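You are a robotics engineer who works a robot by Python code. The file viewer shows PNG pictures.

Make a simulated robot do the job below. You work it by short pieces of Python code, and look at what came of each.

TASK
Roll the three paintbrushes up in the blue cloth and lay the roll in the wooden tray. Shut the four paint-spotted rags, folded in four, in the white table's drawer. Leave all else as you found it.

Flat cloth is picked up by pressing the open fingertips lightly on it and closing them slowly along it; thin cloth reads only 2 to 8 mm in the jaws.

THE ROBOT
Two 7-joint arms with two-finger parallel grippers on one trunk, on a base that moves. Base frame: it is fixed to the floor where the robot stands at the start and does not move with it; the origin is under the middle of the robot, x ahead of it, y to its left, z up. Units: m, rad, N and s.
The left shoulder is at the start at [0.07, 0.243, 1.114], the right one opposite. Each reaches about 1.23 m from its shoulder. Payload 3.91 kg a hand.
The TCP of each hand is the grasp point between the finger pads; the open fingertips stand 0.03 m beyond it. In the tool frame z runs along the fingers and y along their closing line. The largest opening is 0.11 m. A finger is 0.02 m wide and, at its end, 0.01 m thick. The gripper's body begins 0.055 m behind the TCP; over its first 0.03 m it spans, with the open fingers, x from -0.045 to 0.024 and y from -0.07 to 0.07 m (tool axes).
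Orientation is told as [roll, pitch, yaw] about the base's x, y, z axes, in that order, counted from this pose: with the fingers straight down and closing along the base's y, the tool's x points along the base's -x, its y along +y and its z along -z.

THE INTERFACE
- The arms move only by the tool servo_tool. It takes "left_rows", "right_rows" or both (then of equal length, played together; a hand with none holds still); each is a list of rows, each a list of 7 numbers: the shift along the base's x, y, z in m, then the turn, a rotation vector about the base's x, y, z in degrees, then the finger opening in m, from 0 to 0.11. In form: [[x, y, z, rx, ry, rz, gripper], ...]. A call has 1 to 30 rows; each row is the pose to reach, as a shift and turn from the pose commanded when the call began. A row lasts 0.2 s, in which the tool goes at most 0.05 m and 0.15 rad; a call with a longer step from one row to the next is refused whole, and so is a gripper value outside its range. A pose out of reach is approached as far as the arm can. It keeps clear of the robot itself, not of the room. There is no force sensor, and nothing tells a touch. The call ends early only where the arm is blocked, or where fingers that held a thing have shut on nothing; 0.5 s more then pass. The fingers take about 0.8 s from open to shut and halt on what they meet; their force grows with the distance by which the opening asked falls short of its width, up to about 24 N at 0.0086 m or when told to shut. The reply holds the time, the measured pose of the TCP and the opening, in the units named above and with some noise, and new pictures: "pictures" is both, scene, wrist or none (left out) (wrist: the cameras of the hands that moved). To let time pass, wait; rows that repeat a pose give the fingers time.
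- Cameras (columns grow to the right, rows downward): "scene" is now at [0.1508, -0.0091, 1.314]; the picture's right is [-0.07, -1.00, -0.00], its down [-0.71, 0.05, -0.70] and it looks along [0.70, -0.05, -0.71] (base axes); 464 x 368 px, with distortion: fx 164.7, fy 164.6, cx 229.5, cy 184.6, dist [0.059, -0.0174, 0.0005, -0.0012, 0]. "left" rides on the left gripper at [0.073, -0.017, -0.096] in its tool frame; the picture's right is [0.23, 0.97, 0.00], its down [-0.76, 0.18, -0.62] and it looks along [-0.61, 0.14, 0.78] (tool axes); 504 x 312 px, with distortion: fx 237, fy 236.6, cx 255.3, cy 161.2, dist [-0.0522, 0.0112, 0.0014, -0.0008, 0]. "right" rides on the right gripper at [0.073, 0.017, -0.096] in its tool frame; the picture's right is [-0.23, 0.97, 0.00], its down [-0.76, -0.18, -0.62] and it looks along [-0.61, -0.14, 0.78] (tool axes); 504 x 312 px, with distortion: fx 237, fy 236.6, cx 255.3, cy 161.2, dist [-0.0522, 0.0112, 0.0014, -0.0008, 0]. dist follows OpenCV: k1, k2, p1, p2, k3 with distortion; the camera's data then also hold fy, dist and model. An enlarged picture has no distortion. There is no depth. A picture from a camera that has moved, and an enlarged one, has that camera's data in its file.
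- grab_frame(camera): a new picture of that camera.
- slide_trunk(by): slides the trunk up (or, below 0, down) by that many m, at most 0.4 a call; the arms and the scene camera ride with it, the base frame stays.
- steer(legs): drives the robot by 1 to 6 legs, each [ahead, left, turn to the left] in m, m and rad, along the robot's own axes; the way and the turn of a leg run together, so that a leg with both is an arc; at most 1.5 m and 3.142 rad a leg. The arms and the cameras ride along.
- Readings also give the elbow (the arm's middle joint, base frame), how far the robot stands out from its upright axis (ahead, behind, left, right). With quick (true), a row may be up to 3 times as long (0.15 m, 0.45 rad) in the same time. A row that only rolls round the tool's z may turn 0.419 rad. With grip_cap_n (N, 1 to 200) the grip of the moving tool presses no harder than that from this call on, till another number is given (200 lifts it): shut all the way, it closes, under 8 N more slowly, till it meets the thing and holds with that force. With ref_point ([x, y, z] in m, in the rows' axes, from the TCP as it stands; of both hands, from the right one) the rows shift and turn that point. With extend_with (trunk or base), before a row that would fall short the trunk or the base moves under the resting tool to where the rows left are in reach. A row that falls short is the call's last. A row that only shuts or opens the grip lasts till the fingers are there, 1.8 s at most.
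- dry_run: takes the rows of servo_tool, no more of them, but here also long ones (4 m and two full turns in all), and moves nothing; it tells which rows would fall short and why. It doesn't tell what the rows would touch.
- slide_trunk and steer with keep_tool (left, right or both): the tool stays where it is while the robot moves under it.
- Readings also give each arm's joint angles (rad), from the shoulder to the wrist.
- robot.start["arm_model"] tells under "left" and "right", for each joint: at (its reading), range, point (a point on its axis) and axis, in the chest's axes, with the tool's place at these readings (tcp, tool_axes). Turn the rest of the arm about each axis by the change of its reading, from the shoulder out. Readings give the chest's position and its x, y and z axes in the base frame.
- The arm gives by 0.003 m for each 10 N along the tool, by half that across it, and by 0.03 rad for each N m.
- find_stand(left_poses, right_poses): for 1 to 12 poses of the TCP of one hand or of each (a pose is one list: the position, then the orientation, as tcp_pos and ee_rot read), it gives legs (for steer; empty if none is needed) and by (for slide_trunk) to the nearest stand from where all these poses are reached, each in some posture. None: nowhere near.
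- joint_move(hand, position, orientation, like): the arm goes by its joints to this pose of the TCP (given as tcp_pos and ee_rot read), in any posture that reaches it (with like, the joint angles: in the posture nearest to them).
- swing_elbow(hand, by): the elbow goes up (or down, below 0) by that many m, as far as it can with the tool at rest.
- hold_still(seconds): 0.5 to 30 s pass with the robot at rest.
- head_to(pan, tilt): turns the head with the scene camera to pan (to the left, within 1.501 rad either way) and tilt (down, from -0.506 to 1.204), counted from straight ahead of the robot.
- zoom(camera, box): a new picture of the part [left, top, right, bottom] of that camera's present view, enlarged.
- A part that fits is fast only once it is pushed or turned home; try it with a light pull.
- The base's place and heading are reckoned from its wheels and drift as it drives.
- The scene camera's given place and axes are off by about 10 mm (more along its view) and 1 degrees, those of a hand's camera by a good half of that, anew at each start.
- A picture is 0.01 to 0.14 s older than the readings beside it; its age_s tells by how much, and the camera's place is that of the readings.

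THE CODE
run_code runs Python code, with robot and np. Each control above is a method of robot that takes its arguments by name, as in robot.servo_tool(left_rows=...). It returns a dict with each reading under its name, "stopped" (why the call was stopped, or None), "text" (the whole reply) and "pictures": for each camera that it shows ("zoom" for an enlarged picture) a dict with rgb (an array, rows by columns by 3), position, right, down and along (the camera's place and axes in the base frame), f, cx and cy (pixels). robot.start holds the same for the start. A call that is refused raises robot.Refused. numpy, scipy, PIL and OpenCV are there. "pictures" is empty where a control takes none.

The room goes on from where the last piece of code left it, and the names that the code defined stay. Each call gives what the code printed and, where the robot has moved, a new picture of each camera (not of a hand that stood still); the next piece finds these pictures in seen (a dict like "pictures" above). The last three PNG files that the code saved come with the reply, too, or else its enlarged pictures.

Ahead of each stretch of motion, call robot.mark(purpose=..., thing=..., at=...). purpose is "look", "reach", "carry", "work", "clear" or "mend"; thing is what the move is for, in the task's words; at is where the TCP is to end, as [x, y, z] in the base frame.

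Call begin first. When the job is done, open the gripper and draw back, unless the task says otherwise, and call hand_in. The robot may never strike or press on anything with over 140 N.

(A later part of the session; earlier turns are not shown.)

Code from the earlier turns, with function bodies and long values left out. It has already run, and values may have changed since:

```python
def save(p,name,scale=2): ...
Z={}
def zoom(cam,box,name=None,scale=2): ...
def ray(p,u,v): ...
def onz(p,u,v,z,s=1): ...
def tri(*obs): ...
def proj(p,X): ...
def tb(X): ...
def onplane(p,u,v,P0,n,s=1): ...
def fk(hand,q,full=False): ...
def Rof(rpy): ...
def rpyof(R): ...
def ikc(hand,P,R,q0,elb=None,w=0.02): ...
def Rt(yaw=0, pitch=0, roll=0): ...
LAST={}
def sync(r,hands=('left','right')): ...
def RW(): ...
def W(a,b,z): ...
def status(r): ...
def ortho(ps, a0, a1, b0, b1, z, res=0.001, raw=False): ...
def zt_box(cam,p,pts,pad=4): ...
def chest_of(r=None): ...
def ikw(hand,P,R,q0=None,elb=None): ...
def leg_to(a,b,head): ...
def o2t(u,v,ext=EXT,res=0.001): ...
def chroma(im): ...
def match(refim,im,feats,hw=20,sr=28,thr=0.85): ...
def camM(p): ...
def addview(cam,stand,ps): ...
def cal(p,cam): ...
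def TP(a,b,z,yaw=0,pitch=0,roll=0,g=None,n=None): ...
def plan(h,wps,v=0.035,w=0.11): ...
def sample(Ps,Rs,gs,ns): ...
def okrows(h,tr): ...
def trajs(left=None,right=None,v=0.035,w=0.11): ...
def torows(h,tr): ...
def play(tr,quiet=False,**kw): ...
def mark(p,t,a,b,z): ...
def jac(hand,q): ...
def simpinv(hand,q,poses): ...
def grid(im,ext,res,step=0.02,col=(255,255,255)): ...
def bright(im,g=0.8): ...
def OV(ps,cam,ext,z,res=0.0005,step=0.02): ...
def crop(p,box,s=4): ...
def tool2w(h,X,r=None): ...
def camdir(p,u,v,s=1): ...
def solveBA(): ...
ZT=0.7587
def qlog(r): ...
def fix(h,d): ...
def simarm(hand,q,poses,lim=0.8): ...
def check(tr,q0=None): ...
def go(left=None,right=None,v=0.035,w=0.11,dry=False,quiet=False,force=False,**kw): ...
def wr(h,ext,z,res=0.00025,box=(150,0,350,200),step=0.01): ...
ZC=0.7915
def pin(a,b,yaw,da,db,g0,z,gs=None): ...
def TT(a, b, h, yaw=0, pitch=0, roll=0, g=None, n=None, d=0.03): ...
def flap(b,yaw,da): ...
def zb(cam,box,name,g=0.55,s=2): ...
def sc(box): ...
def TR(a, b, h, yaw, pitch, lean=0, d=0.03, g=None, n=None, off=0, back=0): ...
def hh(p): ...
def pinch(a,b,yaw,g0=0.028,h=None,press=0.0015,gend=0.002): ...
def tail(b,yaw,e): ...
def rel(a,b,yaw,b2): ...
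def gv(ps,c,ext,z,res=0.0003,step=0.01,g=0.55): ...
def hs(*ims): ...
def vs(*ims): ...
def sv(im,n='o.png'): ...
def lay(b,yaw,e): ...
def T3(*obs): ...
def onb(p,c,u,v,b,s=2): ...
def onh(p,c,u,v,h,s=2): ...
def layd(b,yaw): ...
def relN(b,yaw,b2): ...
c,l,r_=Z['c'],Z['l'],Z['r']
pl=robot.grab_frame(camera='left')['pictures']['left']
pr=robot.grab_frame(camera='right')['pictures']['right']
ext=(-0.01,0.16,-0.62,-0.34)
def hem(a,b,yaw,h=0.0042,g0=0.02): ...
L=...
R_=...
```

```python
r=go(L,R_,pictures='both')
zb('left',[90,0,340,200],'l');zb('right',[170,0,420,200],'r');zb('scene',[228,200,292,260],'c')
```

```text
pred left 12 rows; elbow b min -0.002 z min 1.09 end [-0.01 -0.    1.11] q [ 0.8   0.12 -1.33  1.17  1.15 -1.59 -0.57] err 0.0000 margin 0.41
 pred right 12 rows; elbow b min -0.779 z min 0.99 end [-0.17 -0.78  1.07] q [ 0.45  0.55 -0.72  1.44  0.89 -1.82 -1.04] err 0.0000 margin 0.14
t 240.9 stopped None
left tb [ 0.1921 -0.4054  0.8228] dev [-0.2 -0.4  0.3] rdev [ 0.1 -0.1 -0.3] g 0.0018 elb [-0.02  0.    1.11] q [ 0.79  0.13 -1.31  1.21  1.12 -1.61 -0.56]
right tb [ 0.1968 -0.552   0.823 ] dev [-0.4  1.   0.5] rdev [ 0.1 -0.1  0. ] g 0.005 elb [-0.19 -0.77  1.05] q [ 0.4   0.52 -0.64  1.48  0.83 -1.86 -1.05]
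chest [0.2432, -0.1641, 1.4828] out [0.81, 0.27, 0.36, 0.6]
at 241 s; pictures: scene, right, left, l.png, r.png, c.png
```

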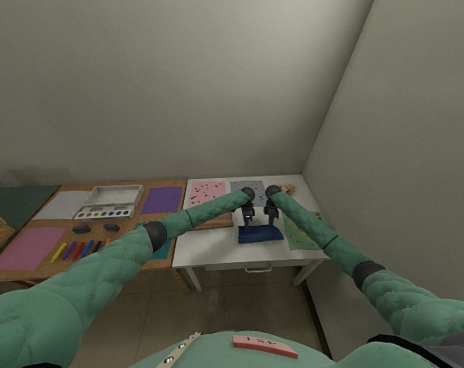

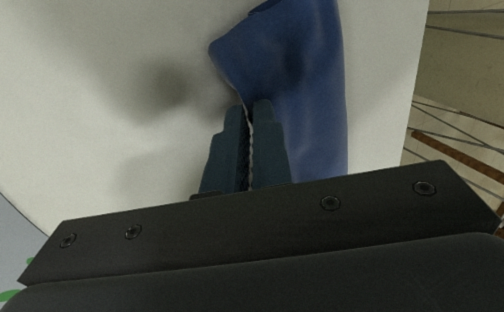

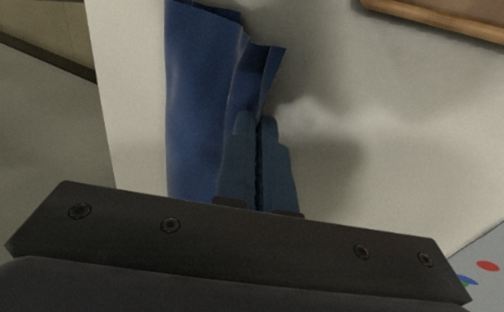

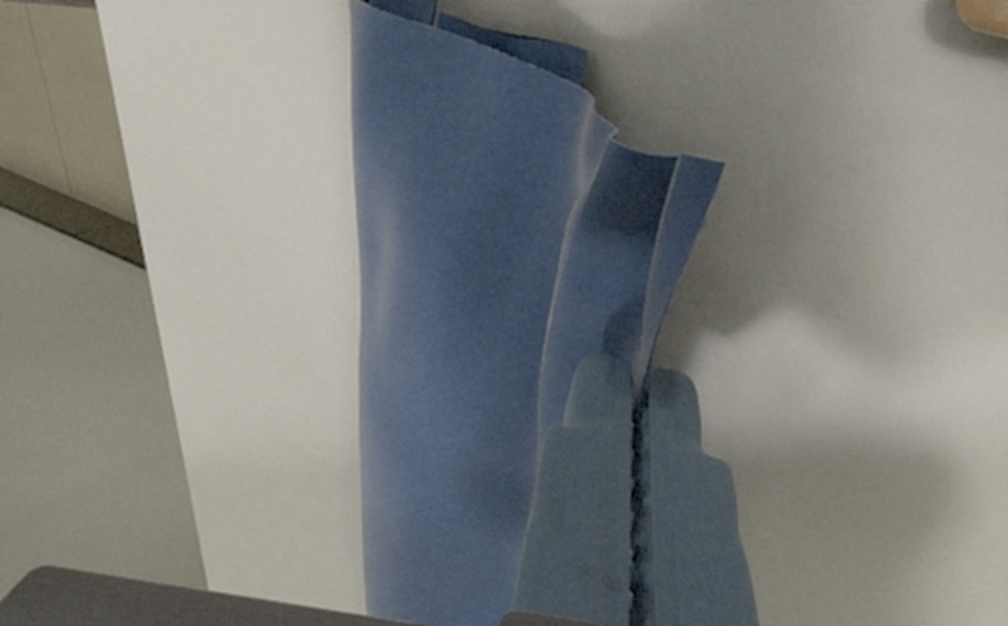

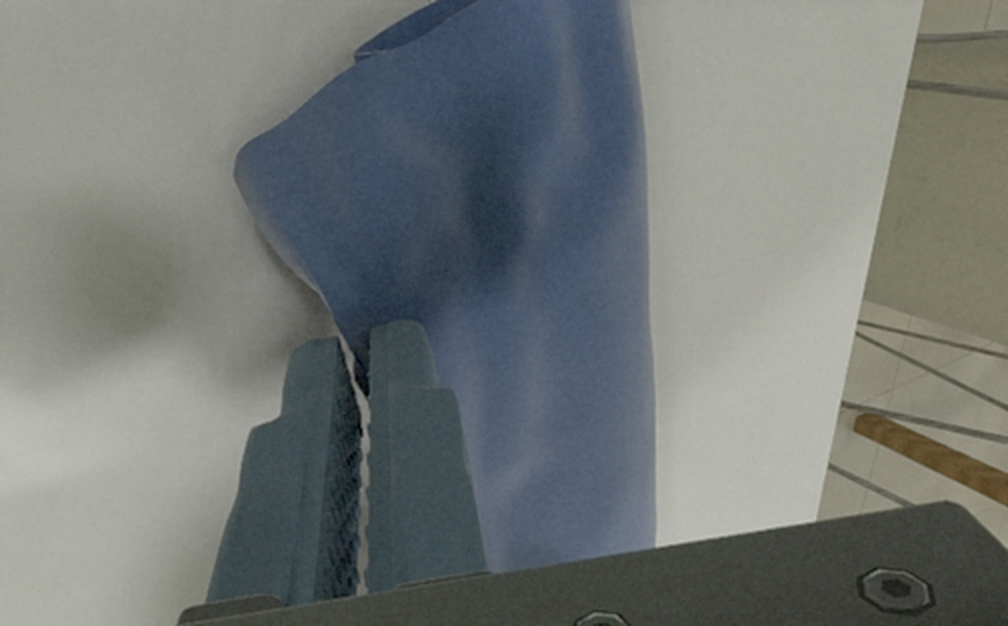

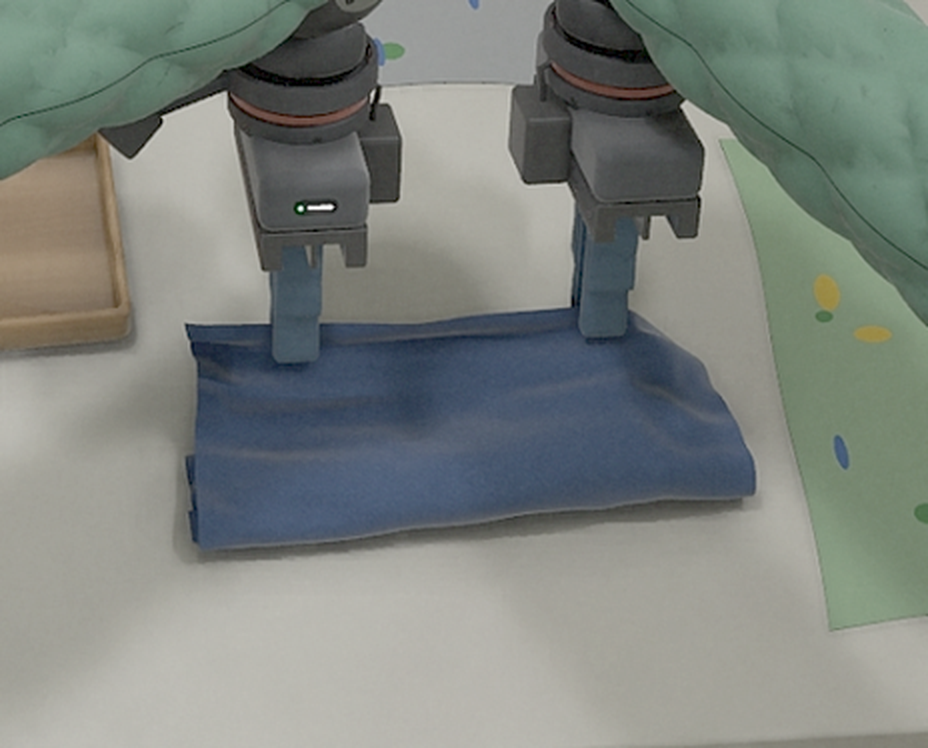

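```python
c,l,r_=Z['c'],Z['l'],Z['r']
print('L rear fold inner',T3((c,'scene',186,457),(l,'left',587,50)))
print('L corner',T3((c,'scene',185,323),(l,'left',724,163)))
print('L crease',T3((c,'scene',194,357),(l,'left',614,137)))
print('L front',T3((c,'scene',200,540),(l,'left',352,2)))
print('R corner',T3((c,'scene',703,360),(r_,'right',238,160)))
for b0,uvs in (('L',[(353,30),(357,200),(361,400),(367,600)]),):
    for uv in uvs: print(b0,[onh(l,'left',*uv,h)[:2] for h in (0.006,0.012,0.018)])
for uv in [(632,10),(647,150),(654,350),(657,540),(356,55)]: print('R',[onh(r_,'right',*uv,h)[:2] for h in (0.006,0.012,0.018)])
for uv in [(205,548),(300,543),(400,532),(500,520),(600,505),(750,495)]: print('S',[onh(c,'scene',*uv,h)[:2] for h in (0.006,0.012)])
```

```text
L rear fold inner (array([ 0.1434, -0.3518,  0.0029]), [0.0003, 0.0003])
L corner (array([ 0.1879, -0.3545,  0.0485]), [0.0, 0.0])
L crease (array([ 0.1701, -0.3566,  0.048 ]), [0.0005, 0.0005])
L front (array([ 0.0964, -0.3543,  0.0161]), [0.0005, 0.0005])
R corner (array([ 0.1841, -0.5992,  0.0054]), [0.011, 0.011])
L [array([ 0.0885, -0.3615]), array([ 0.0933, -0.3604]), array([ 0.0981, -0.3593])]
L [array([ 0.0892, -0.3983]), array([ 0.094 , -0.3958]), array([ 0.0988, -0.3932])]
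L [array([ 0.0902, -0.4573]), array([ 0.0949, -0.4525]), array([ 0.0997, -0.4477])]
L [array([ 0.0925, -0.5447]), array([ 0.0971, -0.5365]), array([ 0.1018, -0.5283])]
R [array([ 0.0968, -0.5936]), array([ 0.1013, -0.5946]), array([ 0.1059, -0.5955])]
R [array([ 0.0926, -0.5635]), array([ 0.0973, -0.5655]), array([ 0.102 , -0.5676])]
R [array([ 0.0896, -0.507 ]), array([ 0.0944, -0.5112]), array([ 0.0992, -0.5155])]
R [array([ 0.0869, -0.4284]), array([ 0.0918, -0.4357]), array([ 0.0967, -0.4429])]
R [array([ 0.1616, -0.6015]), array([ 0.1637, -0.6021]), array([ 0.1658, -0.6028])]
S [array([ 0.0971, -0.3565]), array([ 0.0944, -0.356 ])]
S [array([ 0.0968, -0.4   ]), array([ 0.0941, -0.3992])]
S [array([ 0.0993, -0.4464]), array([ 0.0965, -0.4453])]
S [array([ 0.1022, -0.4932]), array([ 0.0994, -0.4918])]
S [array([ 0.1066, -0.5406]), array([ 0.1038, -0.539 ])]
S [array([ 0.1072, -0.611 ]), array([ 0.1044, -0.6088])]
at 241 s; pictures: none, as the robot has not moved
```

```python
mark('work','blue cloth',0.195,-0.479,ZT+0.04)
L=[TT(0.186,-0.405,0.022,-90,22,n=2),TT(0.181,-0.405,0.010,-90,22,n=2)]
R_=[TT(0.193,-0.553,0.022,90,22,n=2),TT(0.190,-0.553,0.011,90,22,n=2)]
r=go(L,R_,quiet=True)
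mark('reach','roll',0.13,-0.479,ZT+0.09)
L=[TT(0.181,-0.405,0.011,-90,22,g=0.012,n=1),TT(0.183,-0.405,0.013,-90,22,g=0.016,n=1),TT(0.192,-0.405,0.04,-90,18,g=0.02,n=3),TT(0.127,-0.358,0.06,-88,0,g=0.075,n=6)]
R_=[TT(0.190,-0.553,0.012,90,22,g=0.014,n=1),TT(0.192,-0.553,0.014,90,22,g=0.018,n=1),TT(0.202,-0.553,0.045,90,18,g=0.022,n=3),TT(0.138,-0.600,0.06,92,0,g=0.075,n=6)]
r=go(L,R_,pictures='both')
zb('left',[110,0,400,220],'l');zb('right',[110,0,400,220],'r');zb('scene',[228,200,292,260],'c')
```

```text
pred left 4 rows; elbow b min -0.011 z min 1.10 end [-0.02 -0.01  1.1 ] q [ 0.78  0.1  -1.32  1.13  1.12 -1.57 -0.6 ] err 0.0000 margin 0.41
 pred right 4 rows; elbow b min -0.784 z min 1.06 end [-0.16 -0.78  1.08] q [ 0.48  0.57 -0.81  1.4   0.93 -1.74 -1.03] err 0.0000 margin 0.18
 pred left 11 rows; elbow b min -0.012 z min 1.10 end [-0.05  0.11  1.1 ] q [ 0.74  0.32 -1.4   1.64  0.78 -1.5  -0.27] err 0.0000 margin 0.43
 pred right 11 rows; elbow b min -0.906 z min 1.06 end [-0.24 -0.91  1.14] q [ 0.36  0.86 -0.86  1.8   0.83 -1.41 -0.87] err 0.0000 margin 0.20
Traceback (most recent call last):
  File "code98", line 8, in <module>
    r=go(L,R_,pictures='both')
  File "code22", line 25, in go
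    if not ok and not force: raise RuntimeError('elbow near wall')
                             ^^^^^^^^^^^^^^^^^^^^^^^^^^^^^^^^^^^^^
RuntimeError: elbow near wall
at 243 s; pictures: scene, right, left
```

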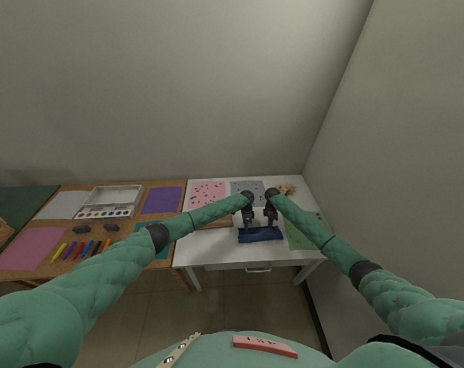

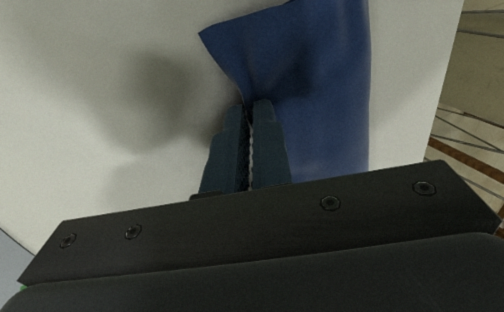

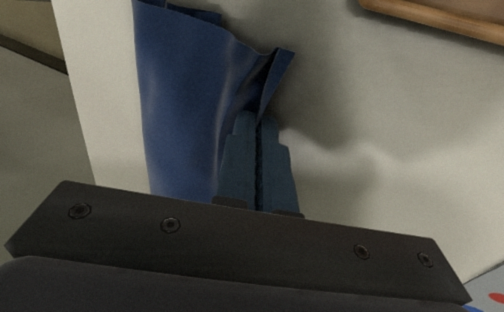

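```python
mark('clear','blue cloth',0.195,-0.479,ZT+0.075)
L=[TT(0.181,-0.405,0.011,-90,22,g=0.012,n=1),TT(0.183,-0.405,0.013,-90,22,g=0.016,n=1),TT(0.194,-0.405,0.042,-90,6,g=0.02,n=4)]
R_=[TT(0.190,-0.553,0.012,90,22,g=0.014,n=1),TT(0.192,-0.553,0.014,90,22,g=0.018,n=1),TT(0.204,-0.553,0.045,90,4,g=0.022,n=4)]
r=go(L,R_)
r=robot.swing_elbow(hand='right',by=-0.1);LAST.update(r);status(r)
```

```text
pred left 6 rows; elbow b min -0.012 z min 1.10 end [-0.02  0.03  1.11] q [ 0.79  0.17 -1.36  1.35  0.91 -1.49 -0.45] err 0.0000 margin 0.43
 pred right 6 rows; elbow b min -0.826 z min 1.06 end [-0.2  -0.83  1.09] q [ 0.42  0.66 -0.79  1.61  0.8  -1.55 -0.94] err 0.0000 margin 0.20
Traceback (most recent call last):
  File "code99", line 4, in <module>
    r=go(L,R_)
  File "code22", line 25, in go
    if not ok and not force: raise RuntimeError('elbow near wall')
                             ^^^^^^^^^^^^^^^^^^^^^^^^^^^^^^^^^^^^^
RuntimeError: elbow near wall
at 243 s; pictures: none, as the robot has not moved
```

```python
R_=[TT(0.190,-0.553,0.012,90,22,g=0.014,n=1),TT(0.192,-0.553,0.014,90,22,g=0.018,n=1),TT(0.206,-0.549,0.042,90,5,g=0.022,n=4)]
r=go(L,R_)
r=robot.swing_elbow(hand='right',by=-0.1);LAST.update(r);status(r)
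```

```text
pred left 6 rows; elbow b min -0.012 z min 1.10 end [-0.02  0.03  1.11] q [ 0.79  0.17 -1.36  1.35  0.91 -1.49 -0.45] err 0.0000 margin 0.43
 pred right 6 rows; elbow b min -0.821 z min 1.06 end [-0.19 -0.82  1.09] q [ 0.43  0.65 -0.8   1.6   0.81 -1.56 -0.94] err 0.0000 margin 0.20
t 244.4 stopped None
left tb [ 0.1975 -0.4052  0.8305] dev [ 0.3 -0.2 -0. ] rdev [-0.1  0.2 -0.3] g 0.0202 elb [-0.02  0.04  1.11] q [ 0.8   0.18 -1.37  1.36  0.92 -1.48 -0.44]
right tb [ 0.2088 -0.5484  0.8303] dev [ 0.2  0.6 -0.3] rdev [ 0. -0.  0.] g 0.022 elb [-0.22 -0.79  1.05] q [ 0.34  0.57 -0.63  1.62  0.69 -1.64 -1.02]
chest [0.2423, -0.1643, 1.4827] out [0.76, 0.27, 0.39, 0.62]
t 246.1 stopped None
left tb [ 0.1971 -0.4046  0.8305] dev [-0.1  0.4 -0. ] rdev [-0.1  0.2 -0.3] g 0.0202 elb [-0.02  0.03  1.11] q [ 0.8   0.18 -1.37  1.36  0.92 -1.49 -0.44]
right tb [ 0.2081 -0.5486  0.8307] dev [-0.5  0.4  0.1] rdev [ 0.2 -0.   0. ] g 0.022 elb [-0.28 -0.6   0.96] q [ 0.17  0.16 -0.1   1.62  0.19 -1.85 -1.46]
chest [0.2406, -0.1623, 1.4824] out [0.76, 0.27, 0.39, 0.4]
at 246 s; pictures: scene, right, left
```

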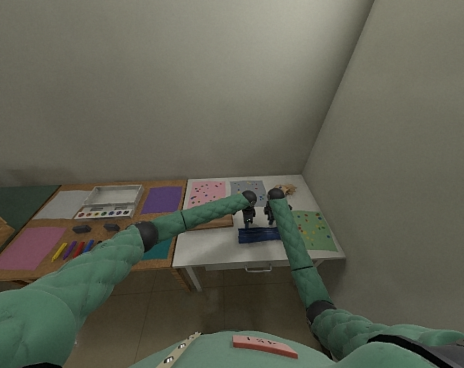

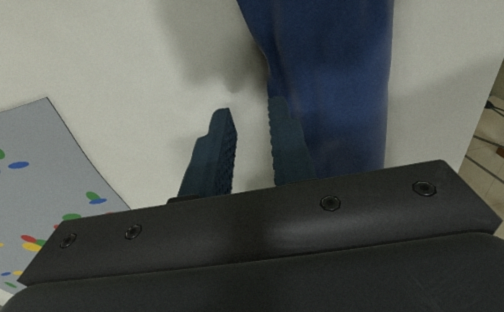

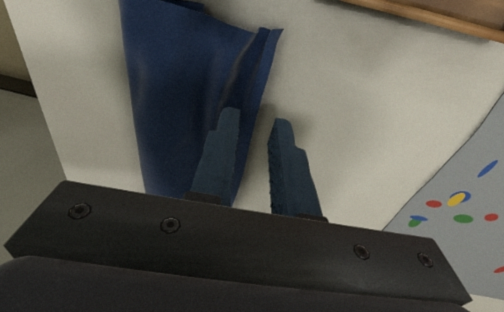

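```python
mark('reach','roll',0.13,-0.479,ZT+0.08)
L=[TT(0.127,-0.355,0.05,-88,0,g=0.075,n=6)];R_=[TT(0.138,-0.603,0.05,92,0,g=0.075,n=6)]
r=go(L,R_,pictures='both')
zb('left',[110,0,400,220],'l');zb('right',[110,0,400,220],'r');zb('scene',[228,200,292,260],'c')
```

```text
pred left 6 rows; elbow b min 0.044 z min 1.10 end [-0.05  0.11  1.1 ] q [ 0.74  0.32 -1.41  1.62  0.78 -1.48 -0.27] err 0.0000 margin 0.52
 pred right 6 rows; elbow b min -0.718 z min 0.96 end [-0.35 -0.72  0.98] q [ 0.04  0.4  -0.19  1.78  0.41 -1.73 -1.34] err 0.0000 margin 0.18
t 247.8 stopped None
left tb [ 0.1261 -0.3551  0.839 ] dev [-0.9 -0.1  0.3] rdev [-0.   0.2 -0.1] g 0.075 elb [-0.05  0.11  1.1 ] q [ 0.74  0.33 -1.4   1.63  0.78 -1.49 -0.27]
right tb [ 0.1373 -0.602   0.8394] dev [-0.7  1.   0.7] rdev [ 0.1 -0.1  0.3] g 0.075 elb [-0.36 -0.64  0.96] q [ 0.01  0.23 -0.04  1.8   0.24 -1.79 -1.52]
chest [0.2383, -0.1638, 1.4824] out [0.67, 0.27, 0.46, 0.44]
at 248 s; pictures: scene, right, left, l.png, r.png, c.png
```

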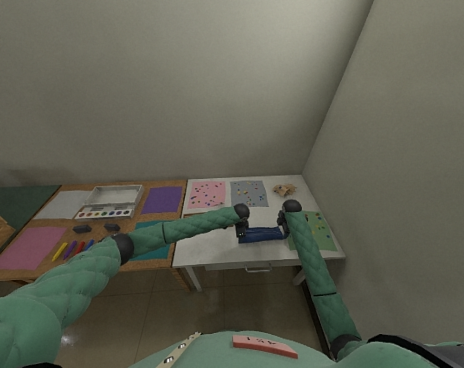

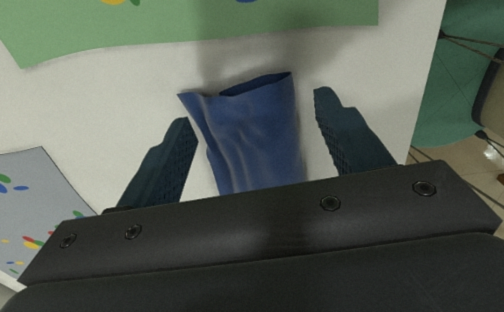

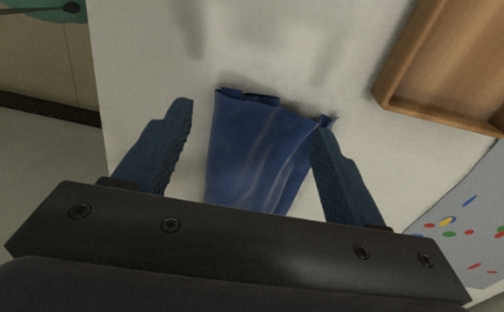

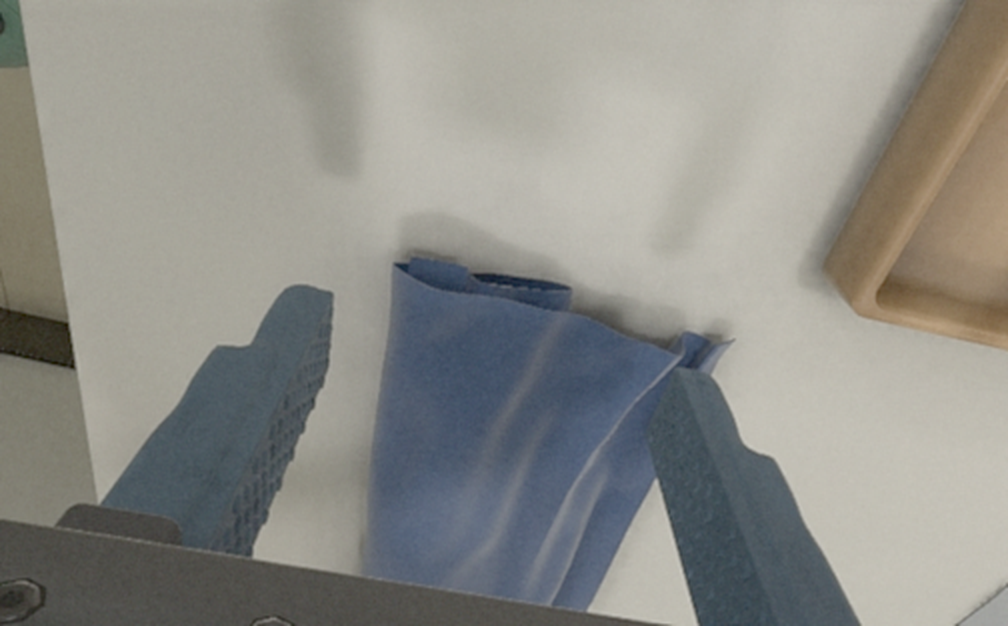

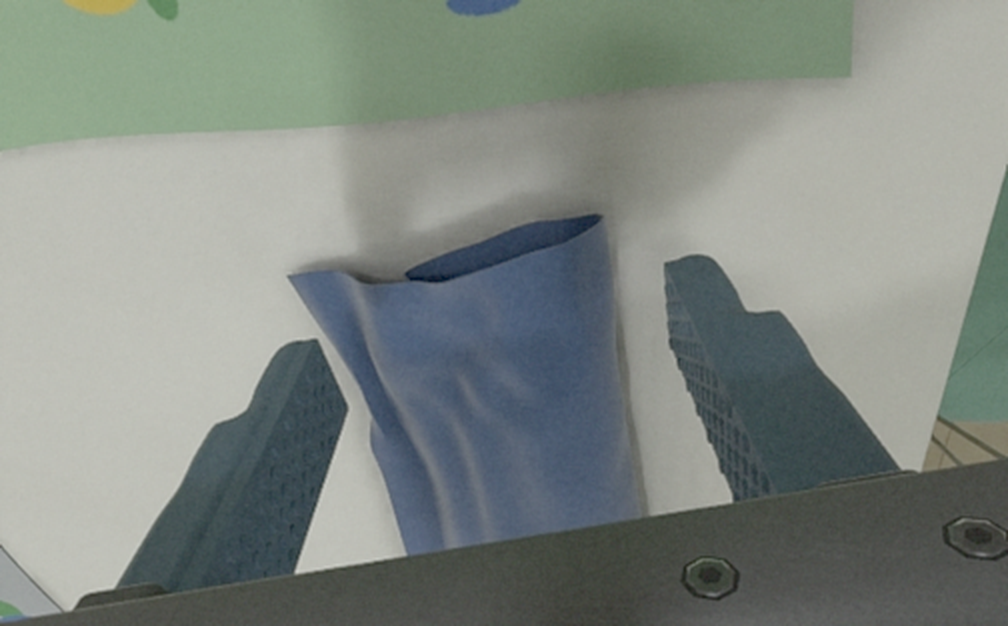

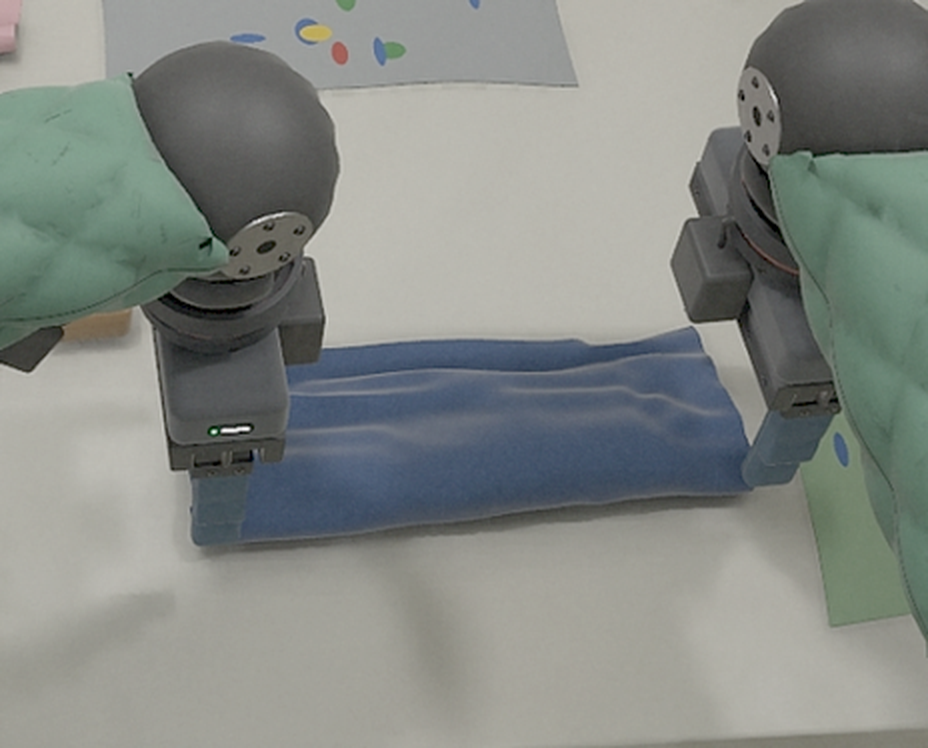

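```python
c,l,r_=Z['c'],Z['l'],Z['r']
print('R tail corner',T3((c,'scene',694,327),(r_,'right',288,276)))
print('R tail ridge',T3((c,'scene',706,354),(r_,'right',345,275)))
sv(hs(gv([l],'left',(0.07,0.22,-0.43,-0.32),ZT+0.012,0.0002),gv([r_],'right',(0.07,0.22,-0.64,-0.53),ZT+0.012,0.0002)),'o.png')
sv(gv([c],'scene',(0.07,0.22,-0.63,-0.33),ZT+0.012,0.0003),'o2.png')
zb('left',[200,70,350,170],'l2');
```

```text
R tail corner (array([ 0.1946, -0.6078,  0.0056]), [0.0002, 0.0002])
R tail ridge (array([ 0.1764, -0.6074,  0.0118]), [0.0005, 0.0005])
at 248 s; pictures: o.png, o2.png, l2.png
```

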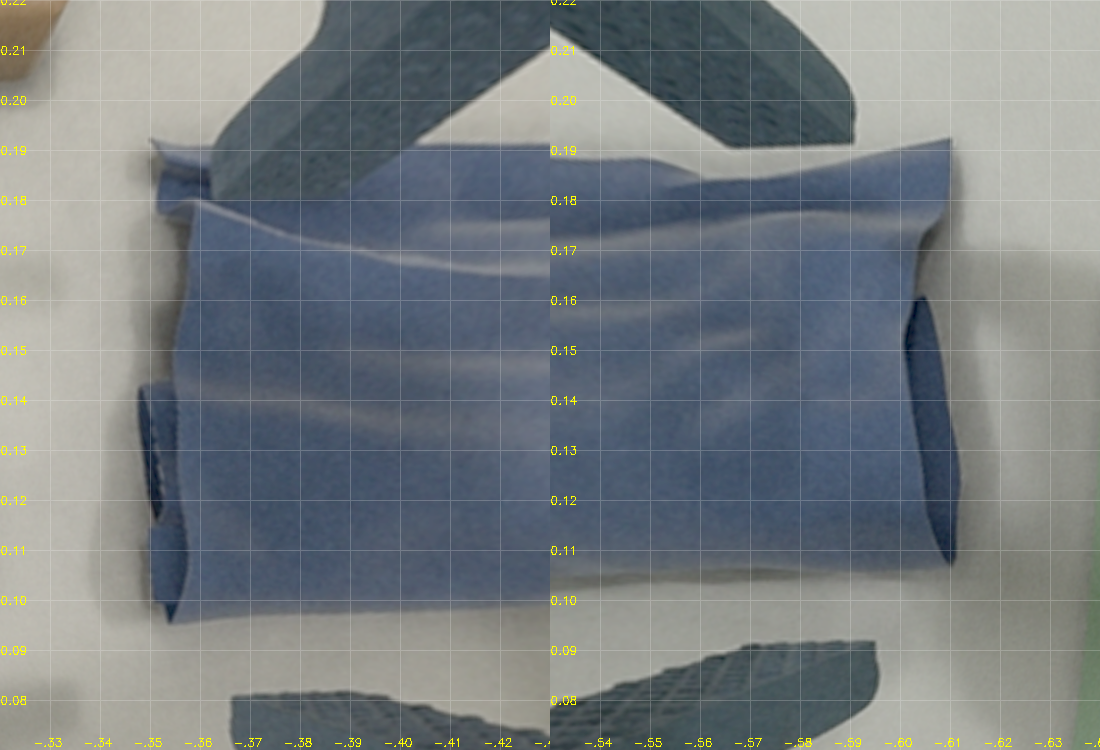

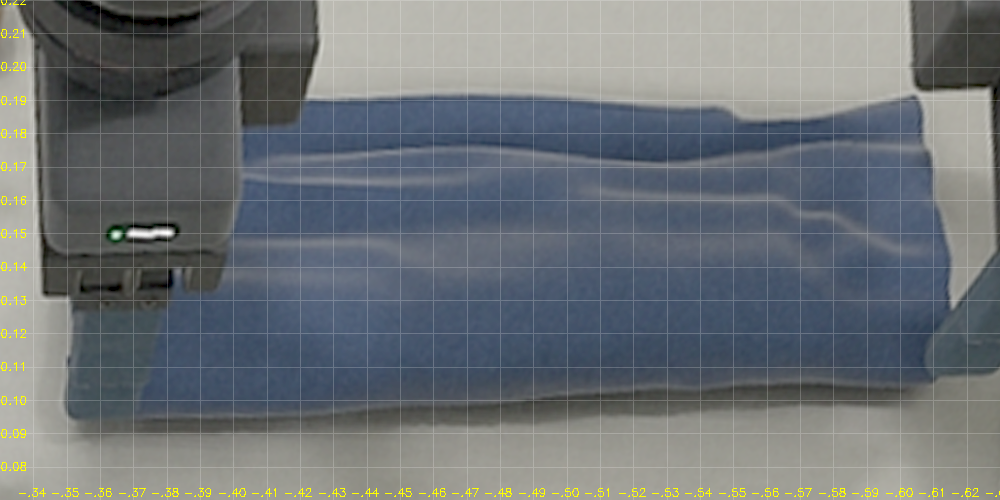

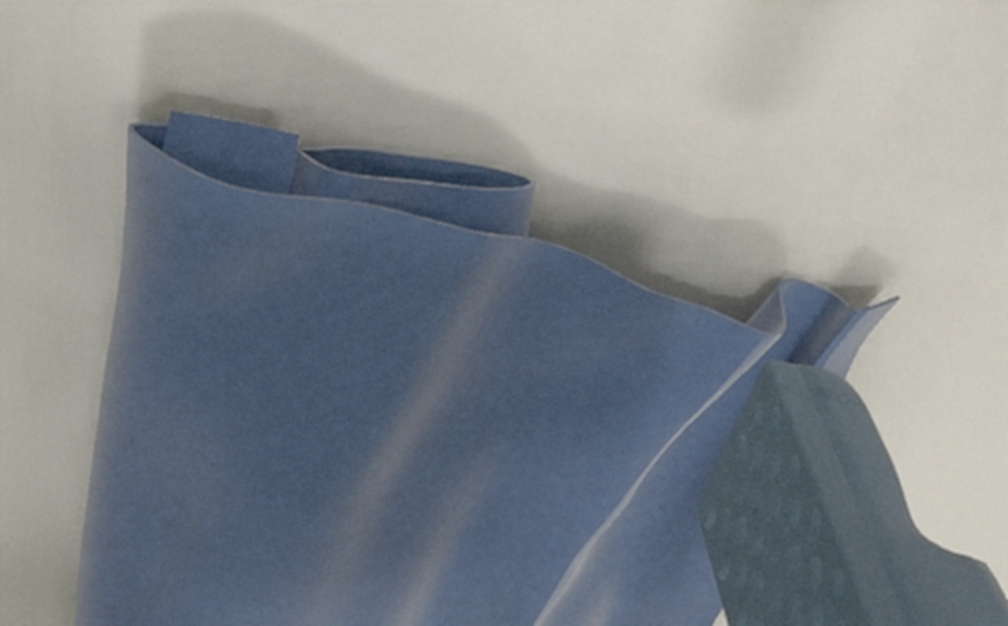

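```python
mark('reach','roll',0.127,-0.48,ZC+0.002)
def ends(a,b,yaw,g0,h=0.0042):
    return [TT(a,b,0.03,yaw,g=g0,n=2),TT(a,b,0.012,yaw,n=2),TT(a,b,h,yaw,n=2)]+[TT(a,b,h,yaw,g=g,n=1) for g in (g0-0.012,g0-0.024,g0-0.036,0.018,0.008,0.0)]
r=go(ends(0.121,-0.359,-88,0.064),ends(0.133,-0.601,92,0.066),grip_cap_n=8,pictures='both')
zb('left',[150,30,370,190],'l');zb('right',[140,30,360,190],'r');zb('scene',[228,200,292,260],'c')
```

```text
pred left 12 rows; elbow b min 0.096 z min 1.08 end [-0.06  0.1   1.08] q [ 0.7   0.3  -1.43  1.54  0.75 -1.42 -0.3 ] err 0.0000 margin 0.53
 pred right 12 rows; elbow b min -0.719 z min 0.96 end [-0.35 -0.72  0.98] q [ 0.03  0.41 -0.23  1.71  0.4  -1.64 -1.34] err 0.0000 margin 0.25
t 258.7 stopped None
left tb [ 0.1203 -0.3587  0.7933] dev [-0.7  0.3  0.4] rdev [ 0.1 -0.1 -0.1] g 0.005 elb [-0.07  0.1   1.08] q [ 0.7   0.3  -1.42  1.56  0.74 -1.43 -0.29]
right tb [ 0.1325 -0.6001  0.793 ] dev [-0.5  0.9  0.1] rdev [-0.2 -0.  -0. ] g 0.008 elb [-0.37 -0.63  0.96] q [-0.01  0.22 -0.05  1.73  0.22 -1.7  -1.52]
chest [0.239, -0.1637, 1.4824] out [0.67, 0.27, 0.45, 0.43]
at 259 s; pictures: scene, right, left, l.png, r.png, c.png
```

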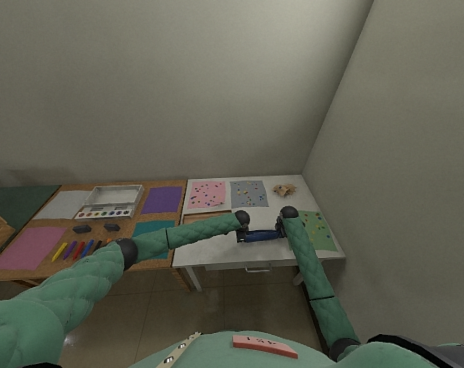

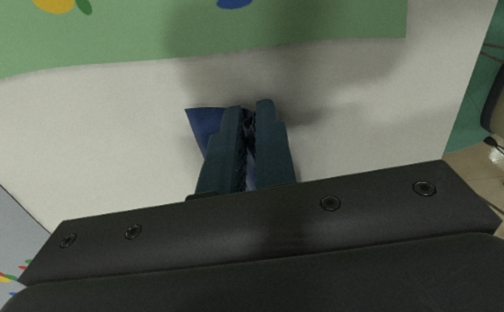

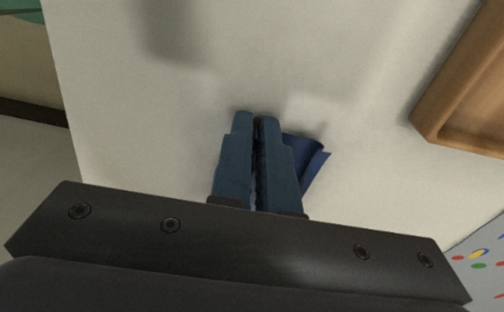

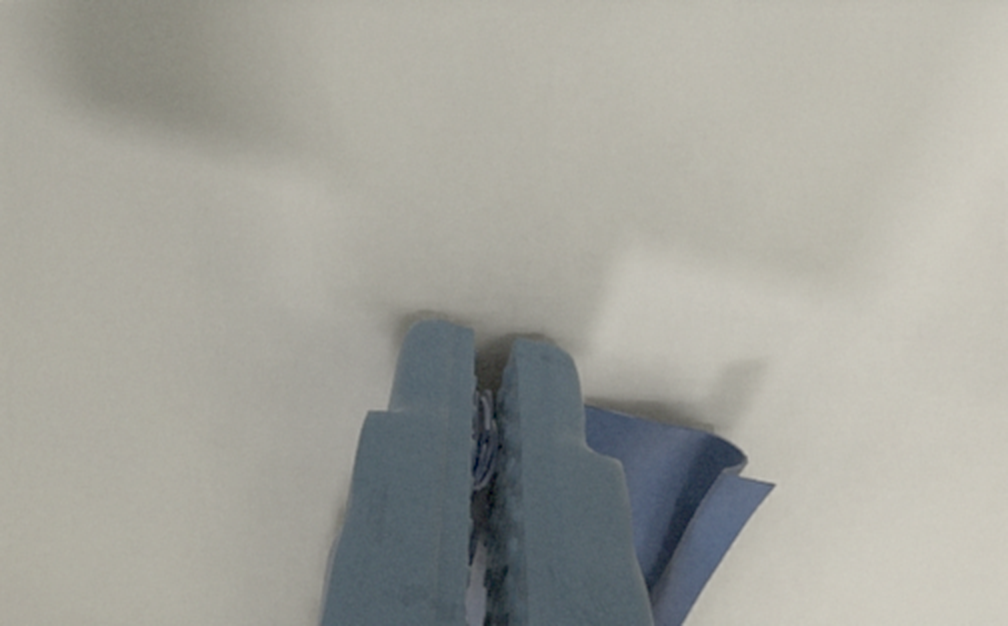

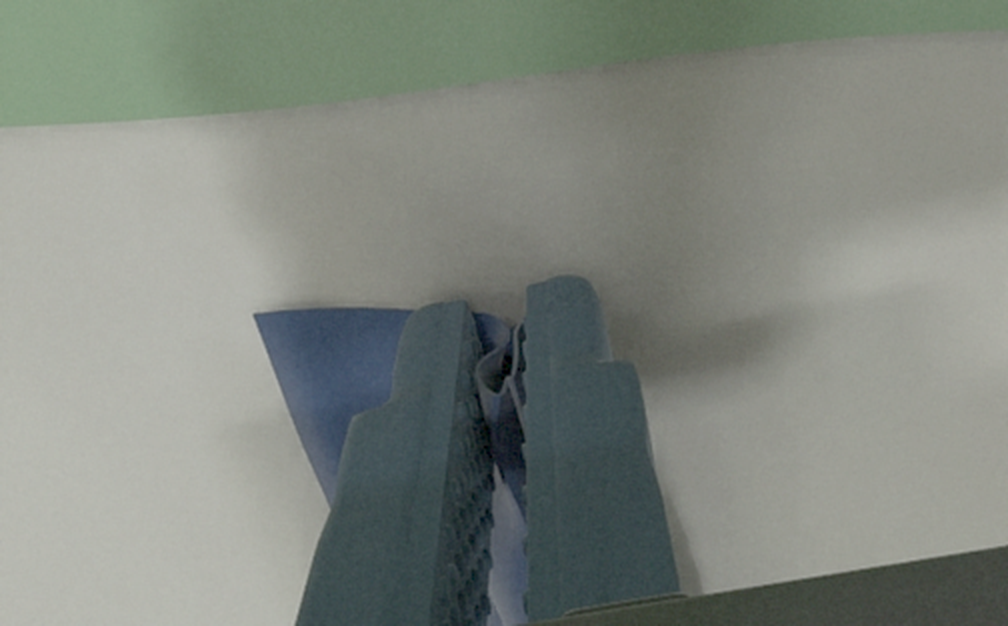

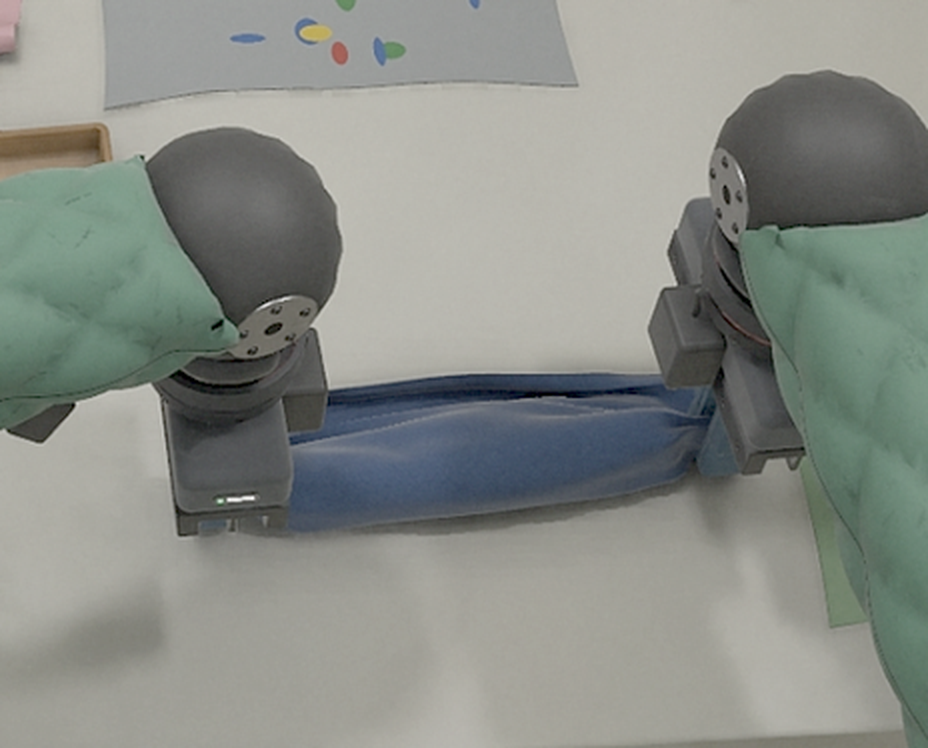

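```python
mark('carry','roll',0.257,-0.171,ZT+0.045)
def both(da,db,h,pitch=0,g=None,n=None):
    return TT(0.121+da,-0.359+db,h,-88,pitch,g=g,n=n),TT(0.133+da,-0.601+db,h,92,pitch,g=g,n=n)
def seq(*w): 
    x=[both(*k[:4],**(k[4] if len(k)>4 else {})) for k in w];return [i[0] for i in x],[i[1] for i in x]
r=go(*seq((0,0,0.03,0,dict(n=3)),(0.01,0.02,0.08,0,dict(n=4))),pictures='both')
zb('left',[150,30,370,190],'l');zb('right',[140,30,360,190],'r');zb('scene',[222,195,286,255],'c')
```

```text
pred left 7 rows; elbow b min 0.098 z min 1.08 end [-0.05  0.13  1.11] q [ 0.75  0.36 -1.38  1.68  0.8  -1.52 -0.28] err 0.0000 margin 0.48
 pred right 7 rows; elbow b min -0.707 z min 0.96 end [-0.34 -0.71  0.98] q [ 0.06  0.38 -0.2   1.82  0.39 -1.79 -1.32] err 0.0000 margin 0.21
t 260.7 stopped None
left tb [ 0.1305 -0.3395  0.8688] dev [-0.5 -0.5  0.1] rdev [ 0.1 -0.1 -0.1] g 0.005 elb [-0.05  0.13  1.11] q [ 0.76  0.36 -1.39  1.7   0.8  -1.53 -0.26]
right tb [ 0.1429 -0.5806  0.8689] dev [-0.1  0.4  0.2] rdev [-0.2 -0.  -0. ] g 0.008 elb [-0.35 -0.63  0.96] q [ 0.04  0.22 -0.06  1.84  0.22 -1.85 -1.48]
chest [0.2394, -0.1633, 1.4823] out [0.68, 0.27, 0.48, 0.43]
at 261 s; pictures: scene, right, left, l.png, r.png, c.png
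```

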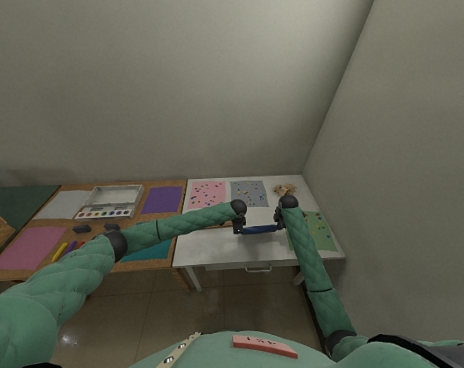

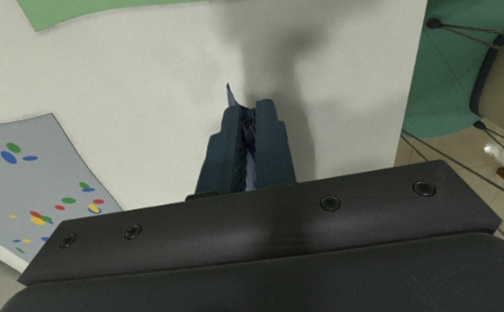

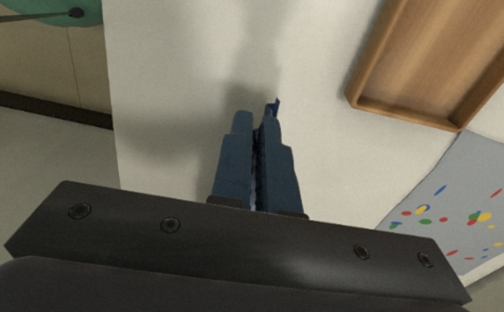

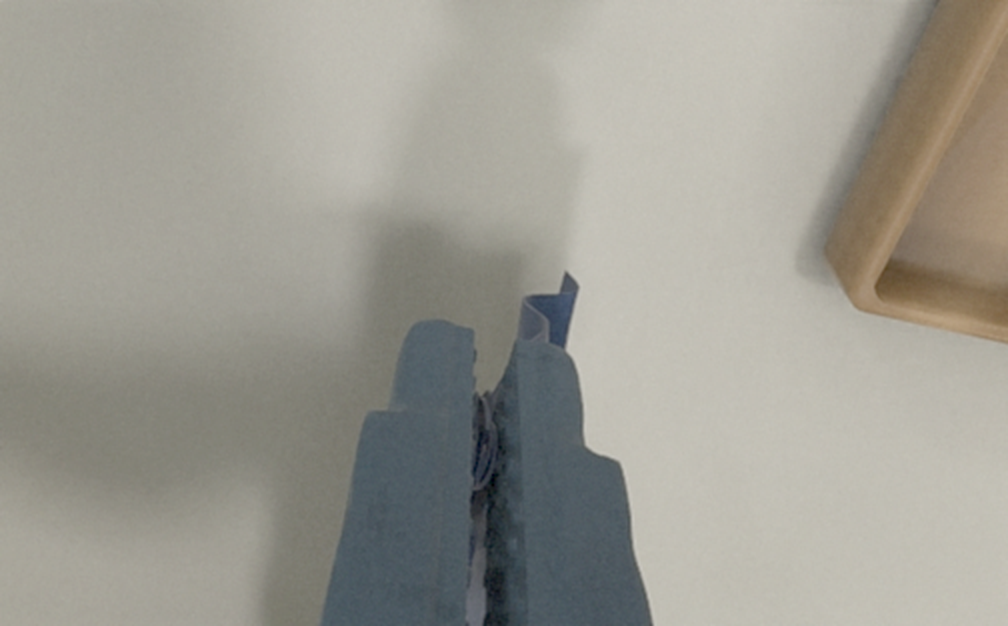

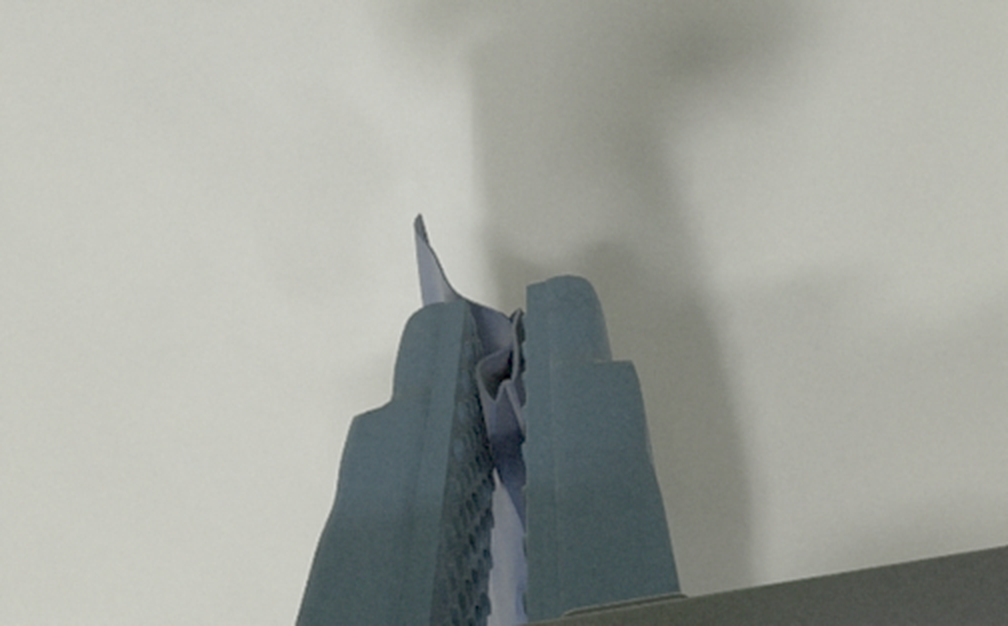

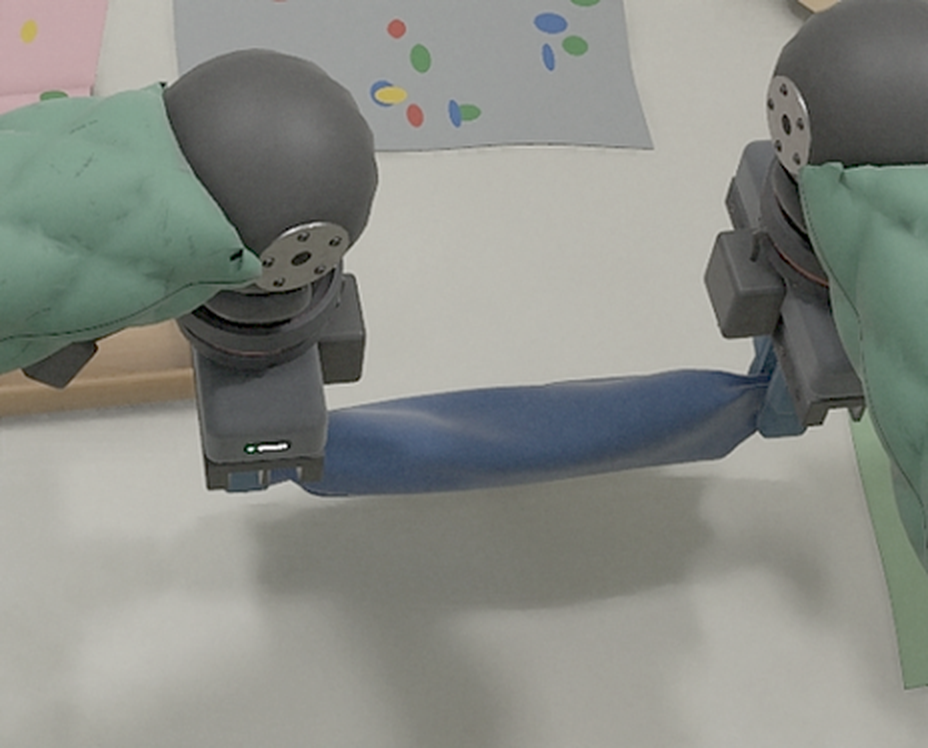

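```python
r=go(*seq((0.05,0.16,0.085,0),(0.093,0.307,0.072,0)),v=0.03,pictures='both')
zb('left',[90,0,410,200],'l');zb('right',[90,0,410,200],'r');zb('scene',[175,190,245,245],'c')
```

```text
pred left 11 rows; elbow b min 0.151 z min 1.12 end [-0.1   0.31  1.19] q [ 0.77  0.74 -1.3   1.66  0.96 -1.34 -0.62] err 0.0000 margin 0.50
 pred right 11 rows; elbow b min -0.628 z min 0.96 end [-0.18 -0.58  0.99] q [ 0.37  0.17 -0.64  1.55  0.36 -1.75 -0.96] err 0.0000 margin 0.16
t 264.5 stopped None
left tb [ 0.2137 -0.051   0.8604] dev [-0.3  1.  -0.3] rdev [-0.1 -0.  -0.1] g 0.005 elb [-0.11  0.31  1.19] q [ 0.77  0.75 -1.3   1.69  0.96 -1.34 -0.61]
right tb [ 0.2262 -0.293   0.8609] dev [0.2 1.  0.2] rdev [-0.3 -0.  -0. ] g 0.008 elb [-0.25 -0.46  0.97] q [ 0.24 -0.08 -0.33  1.57 -0.   -1.82 -1.27]
chest [0.2384, -0.1573, 1.4828] out [0.76, 0.27, 0.68, 0.31]
at 265 s; pictures: scene, right, left, l.png, r.png, c.png
```

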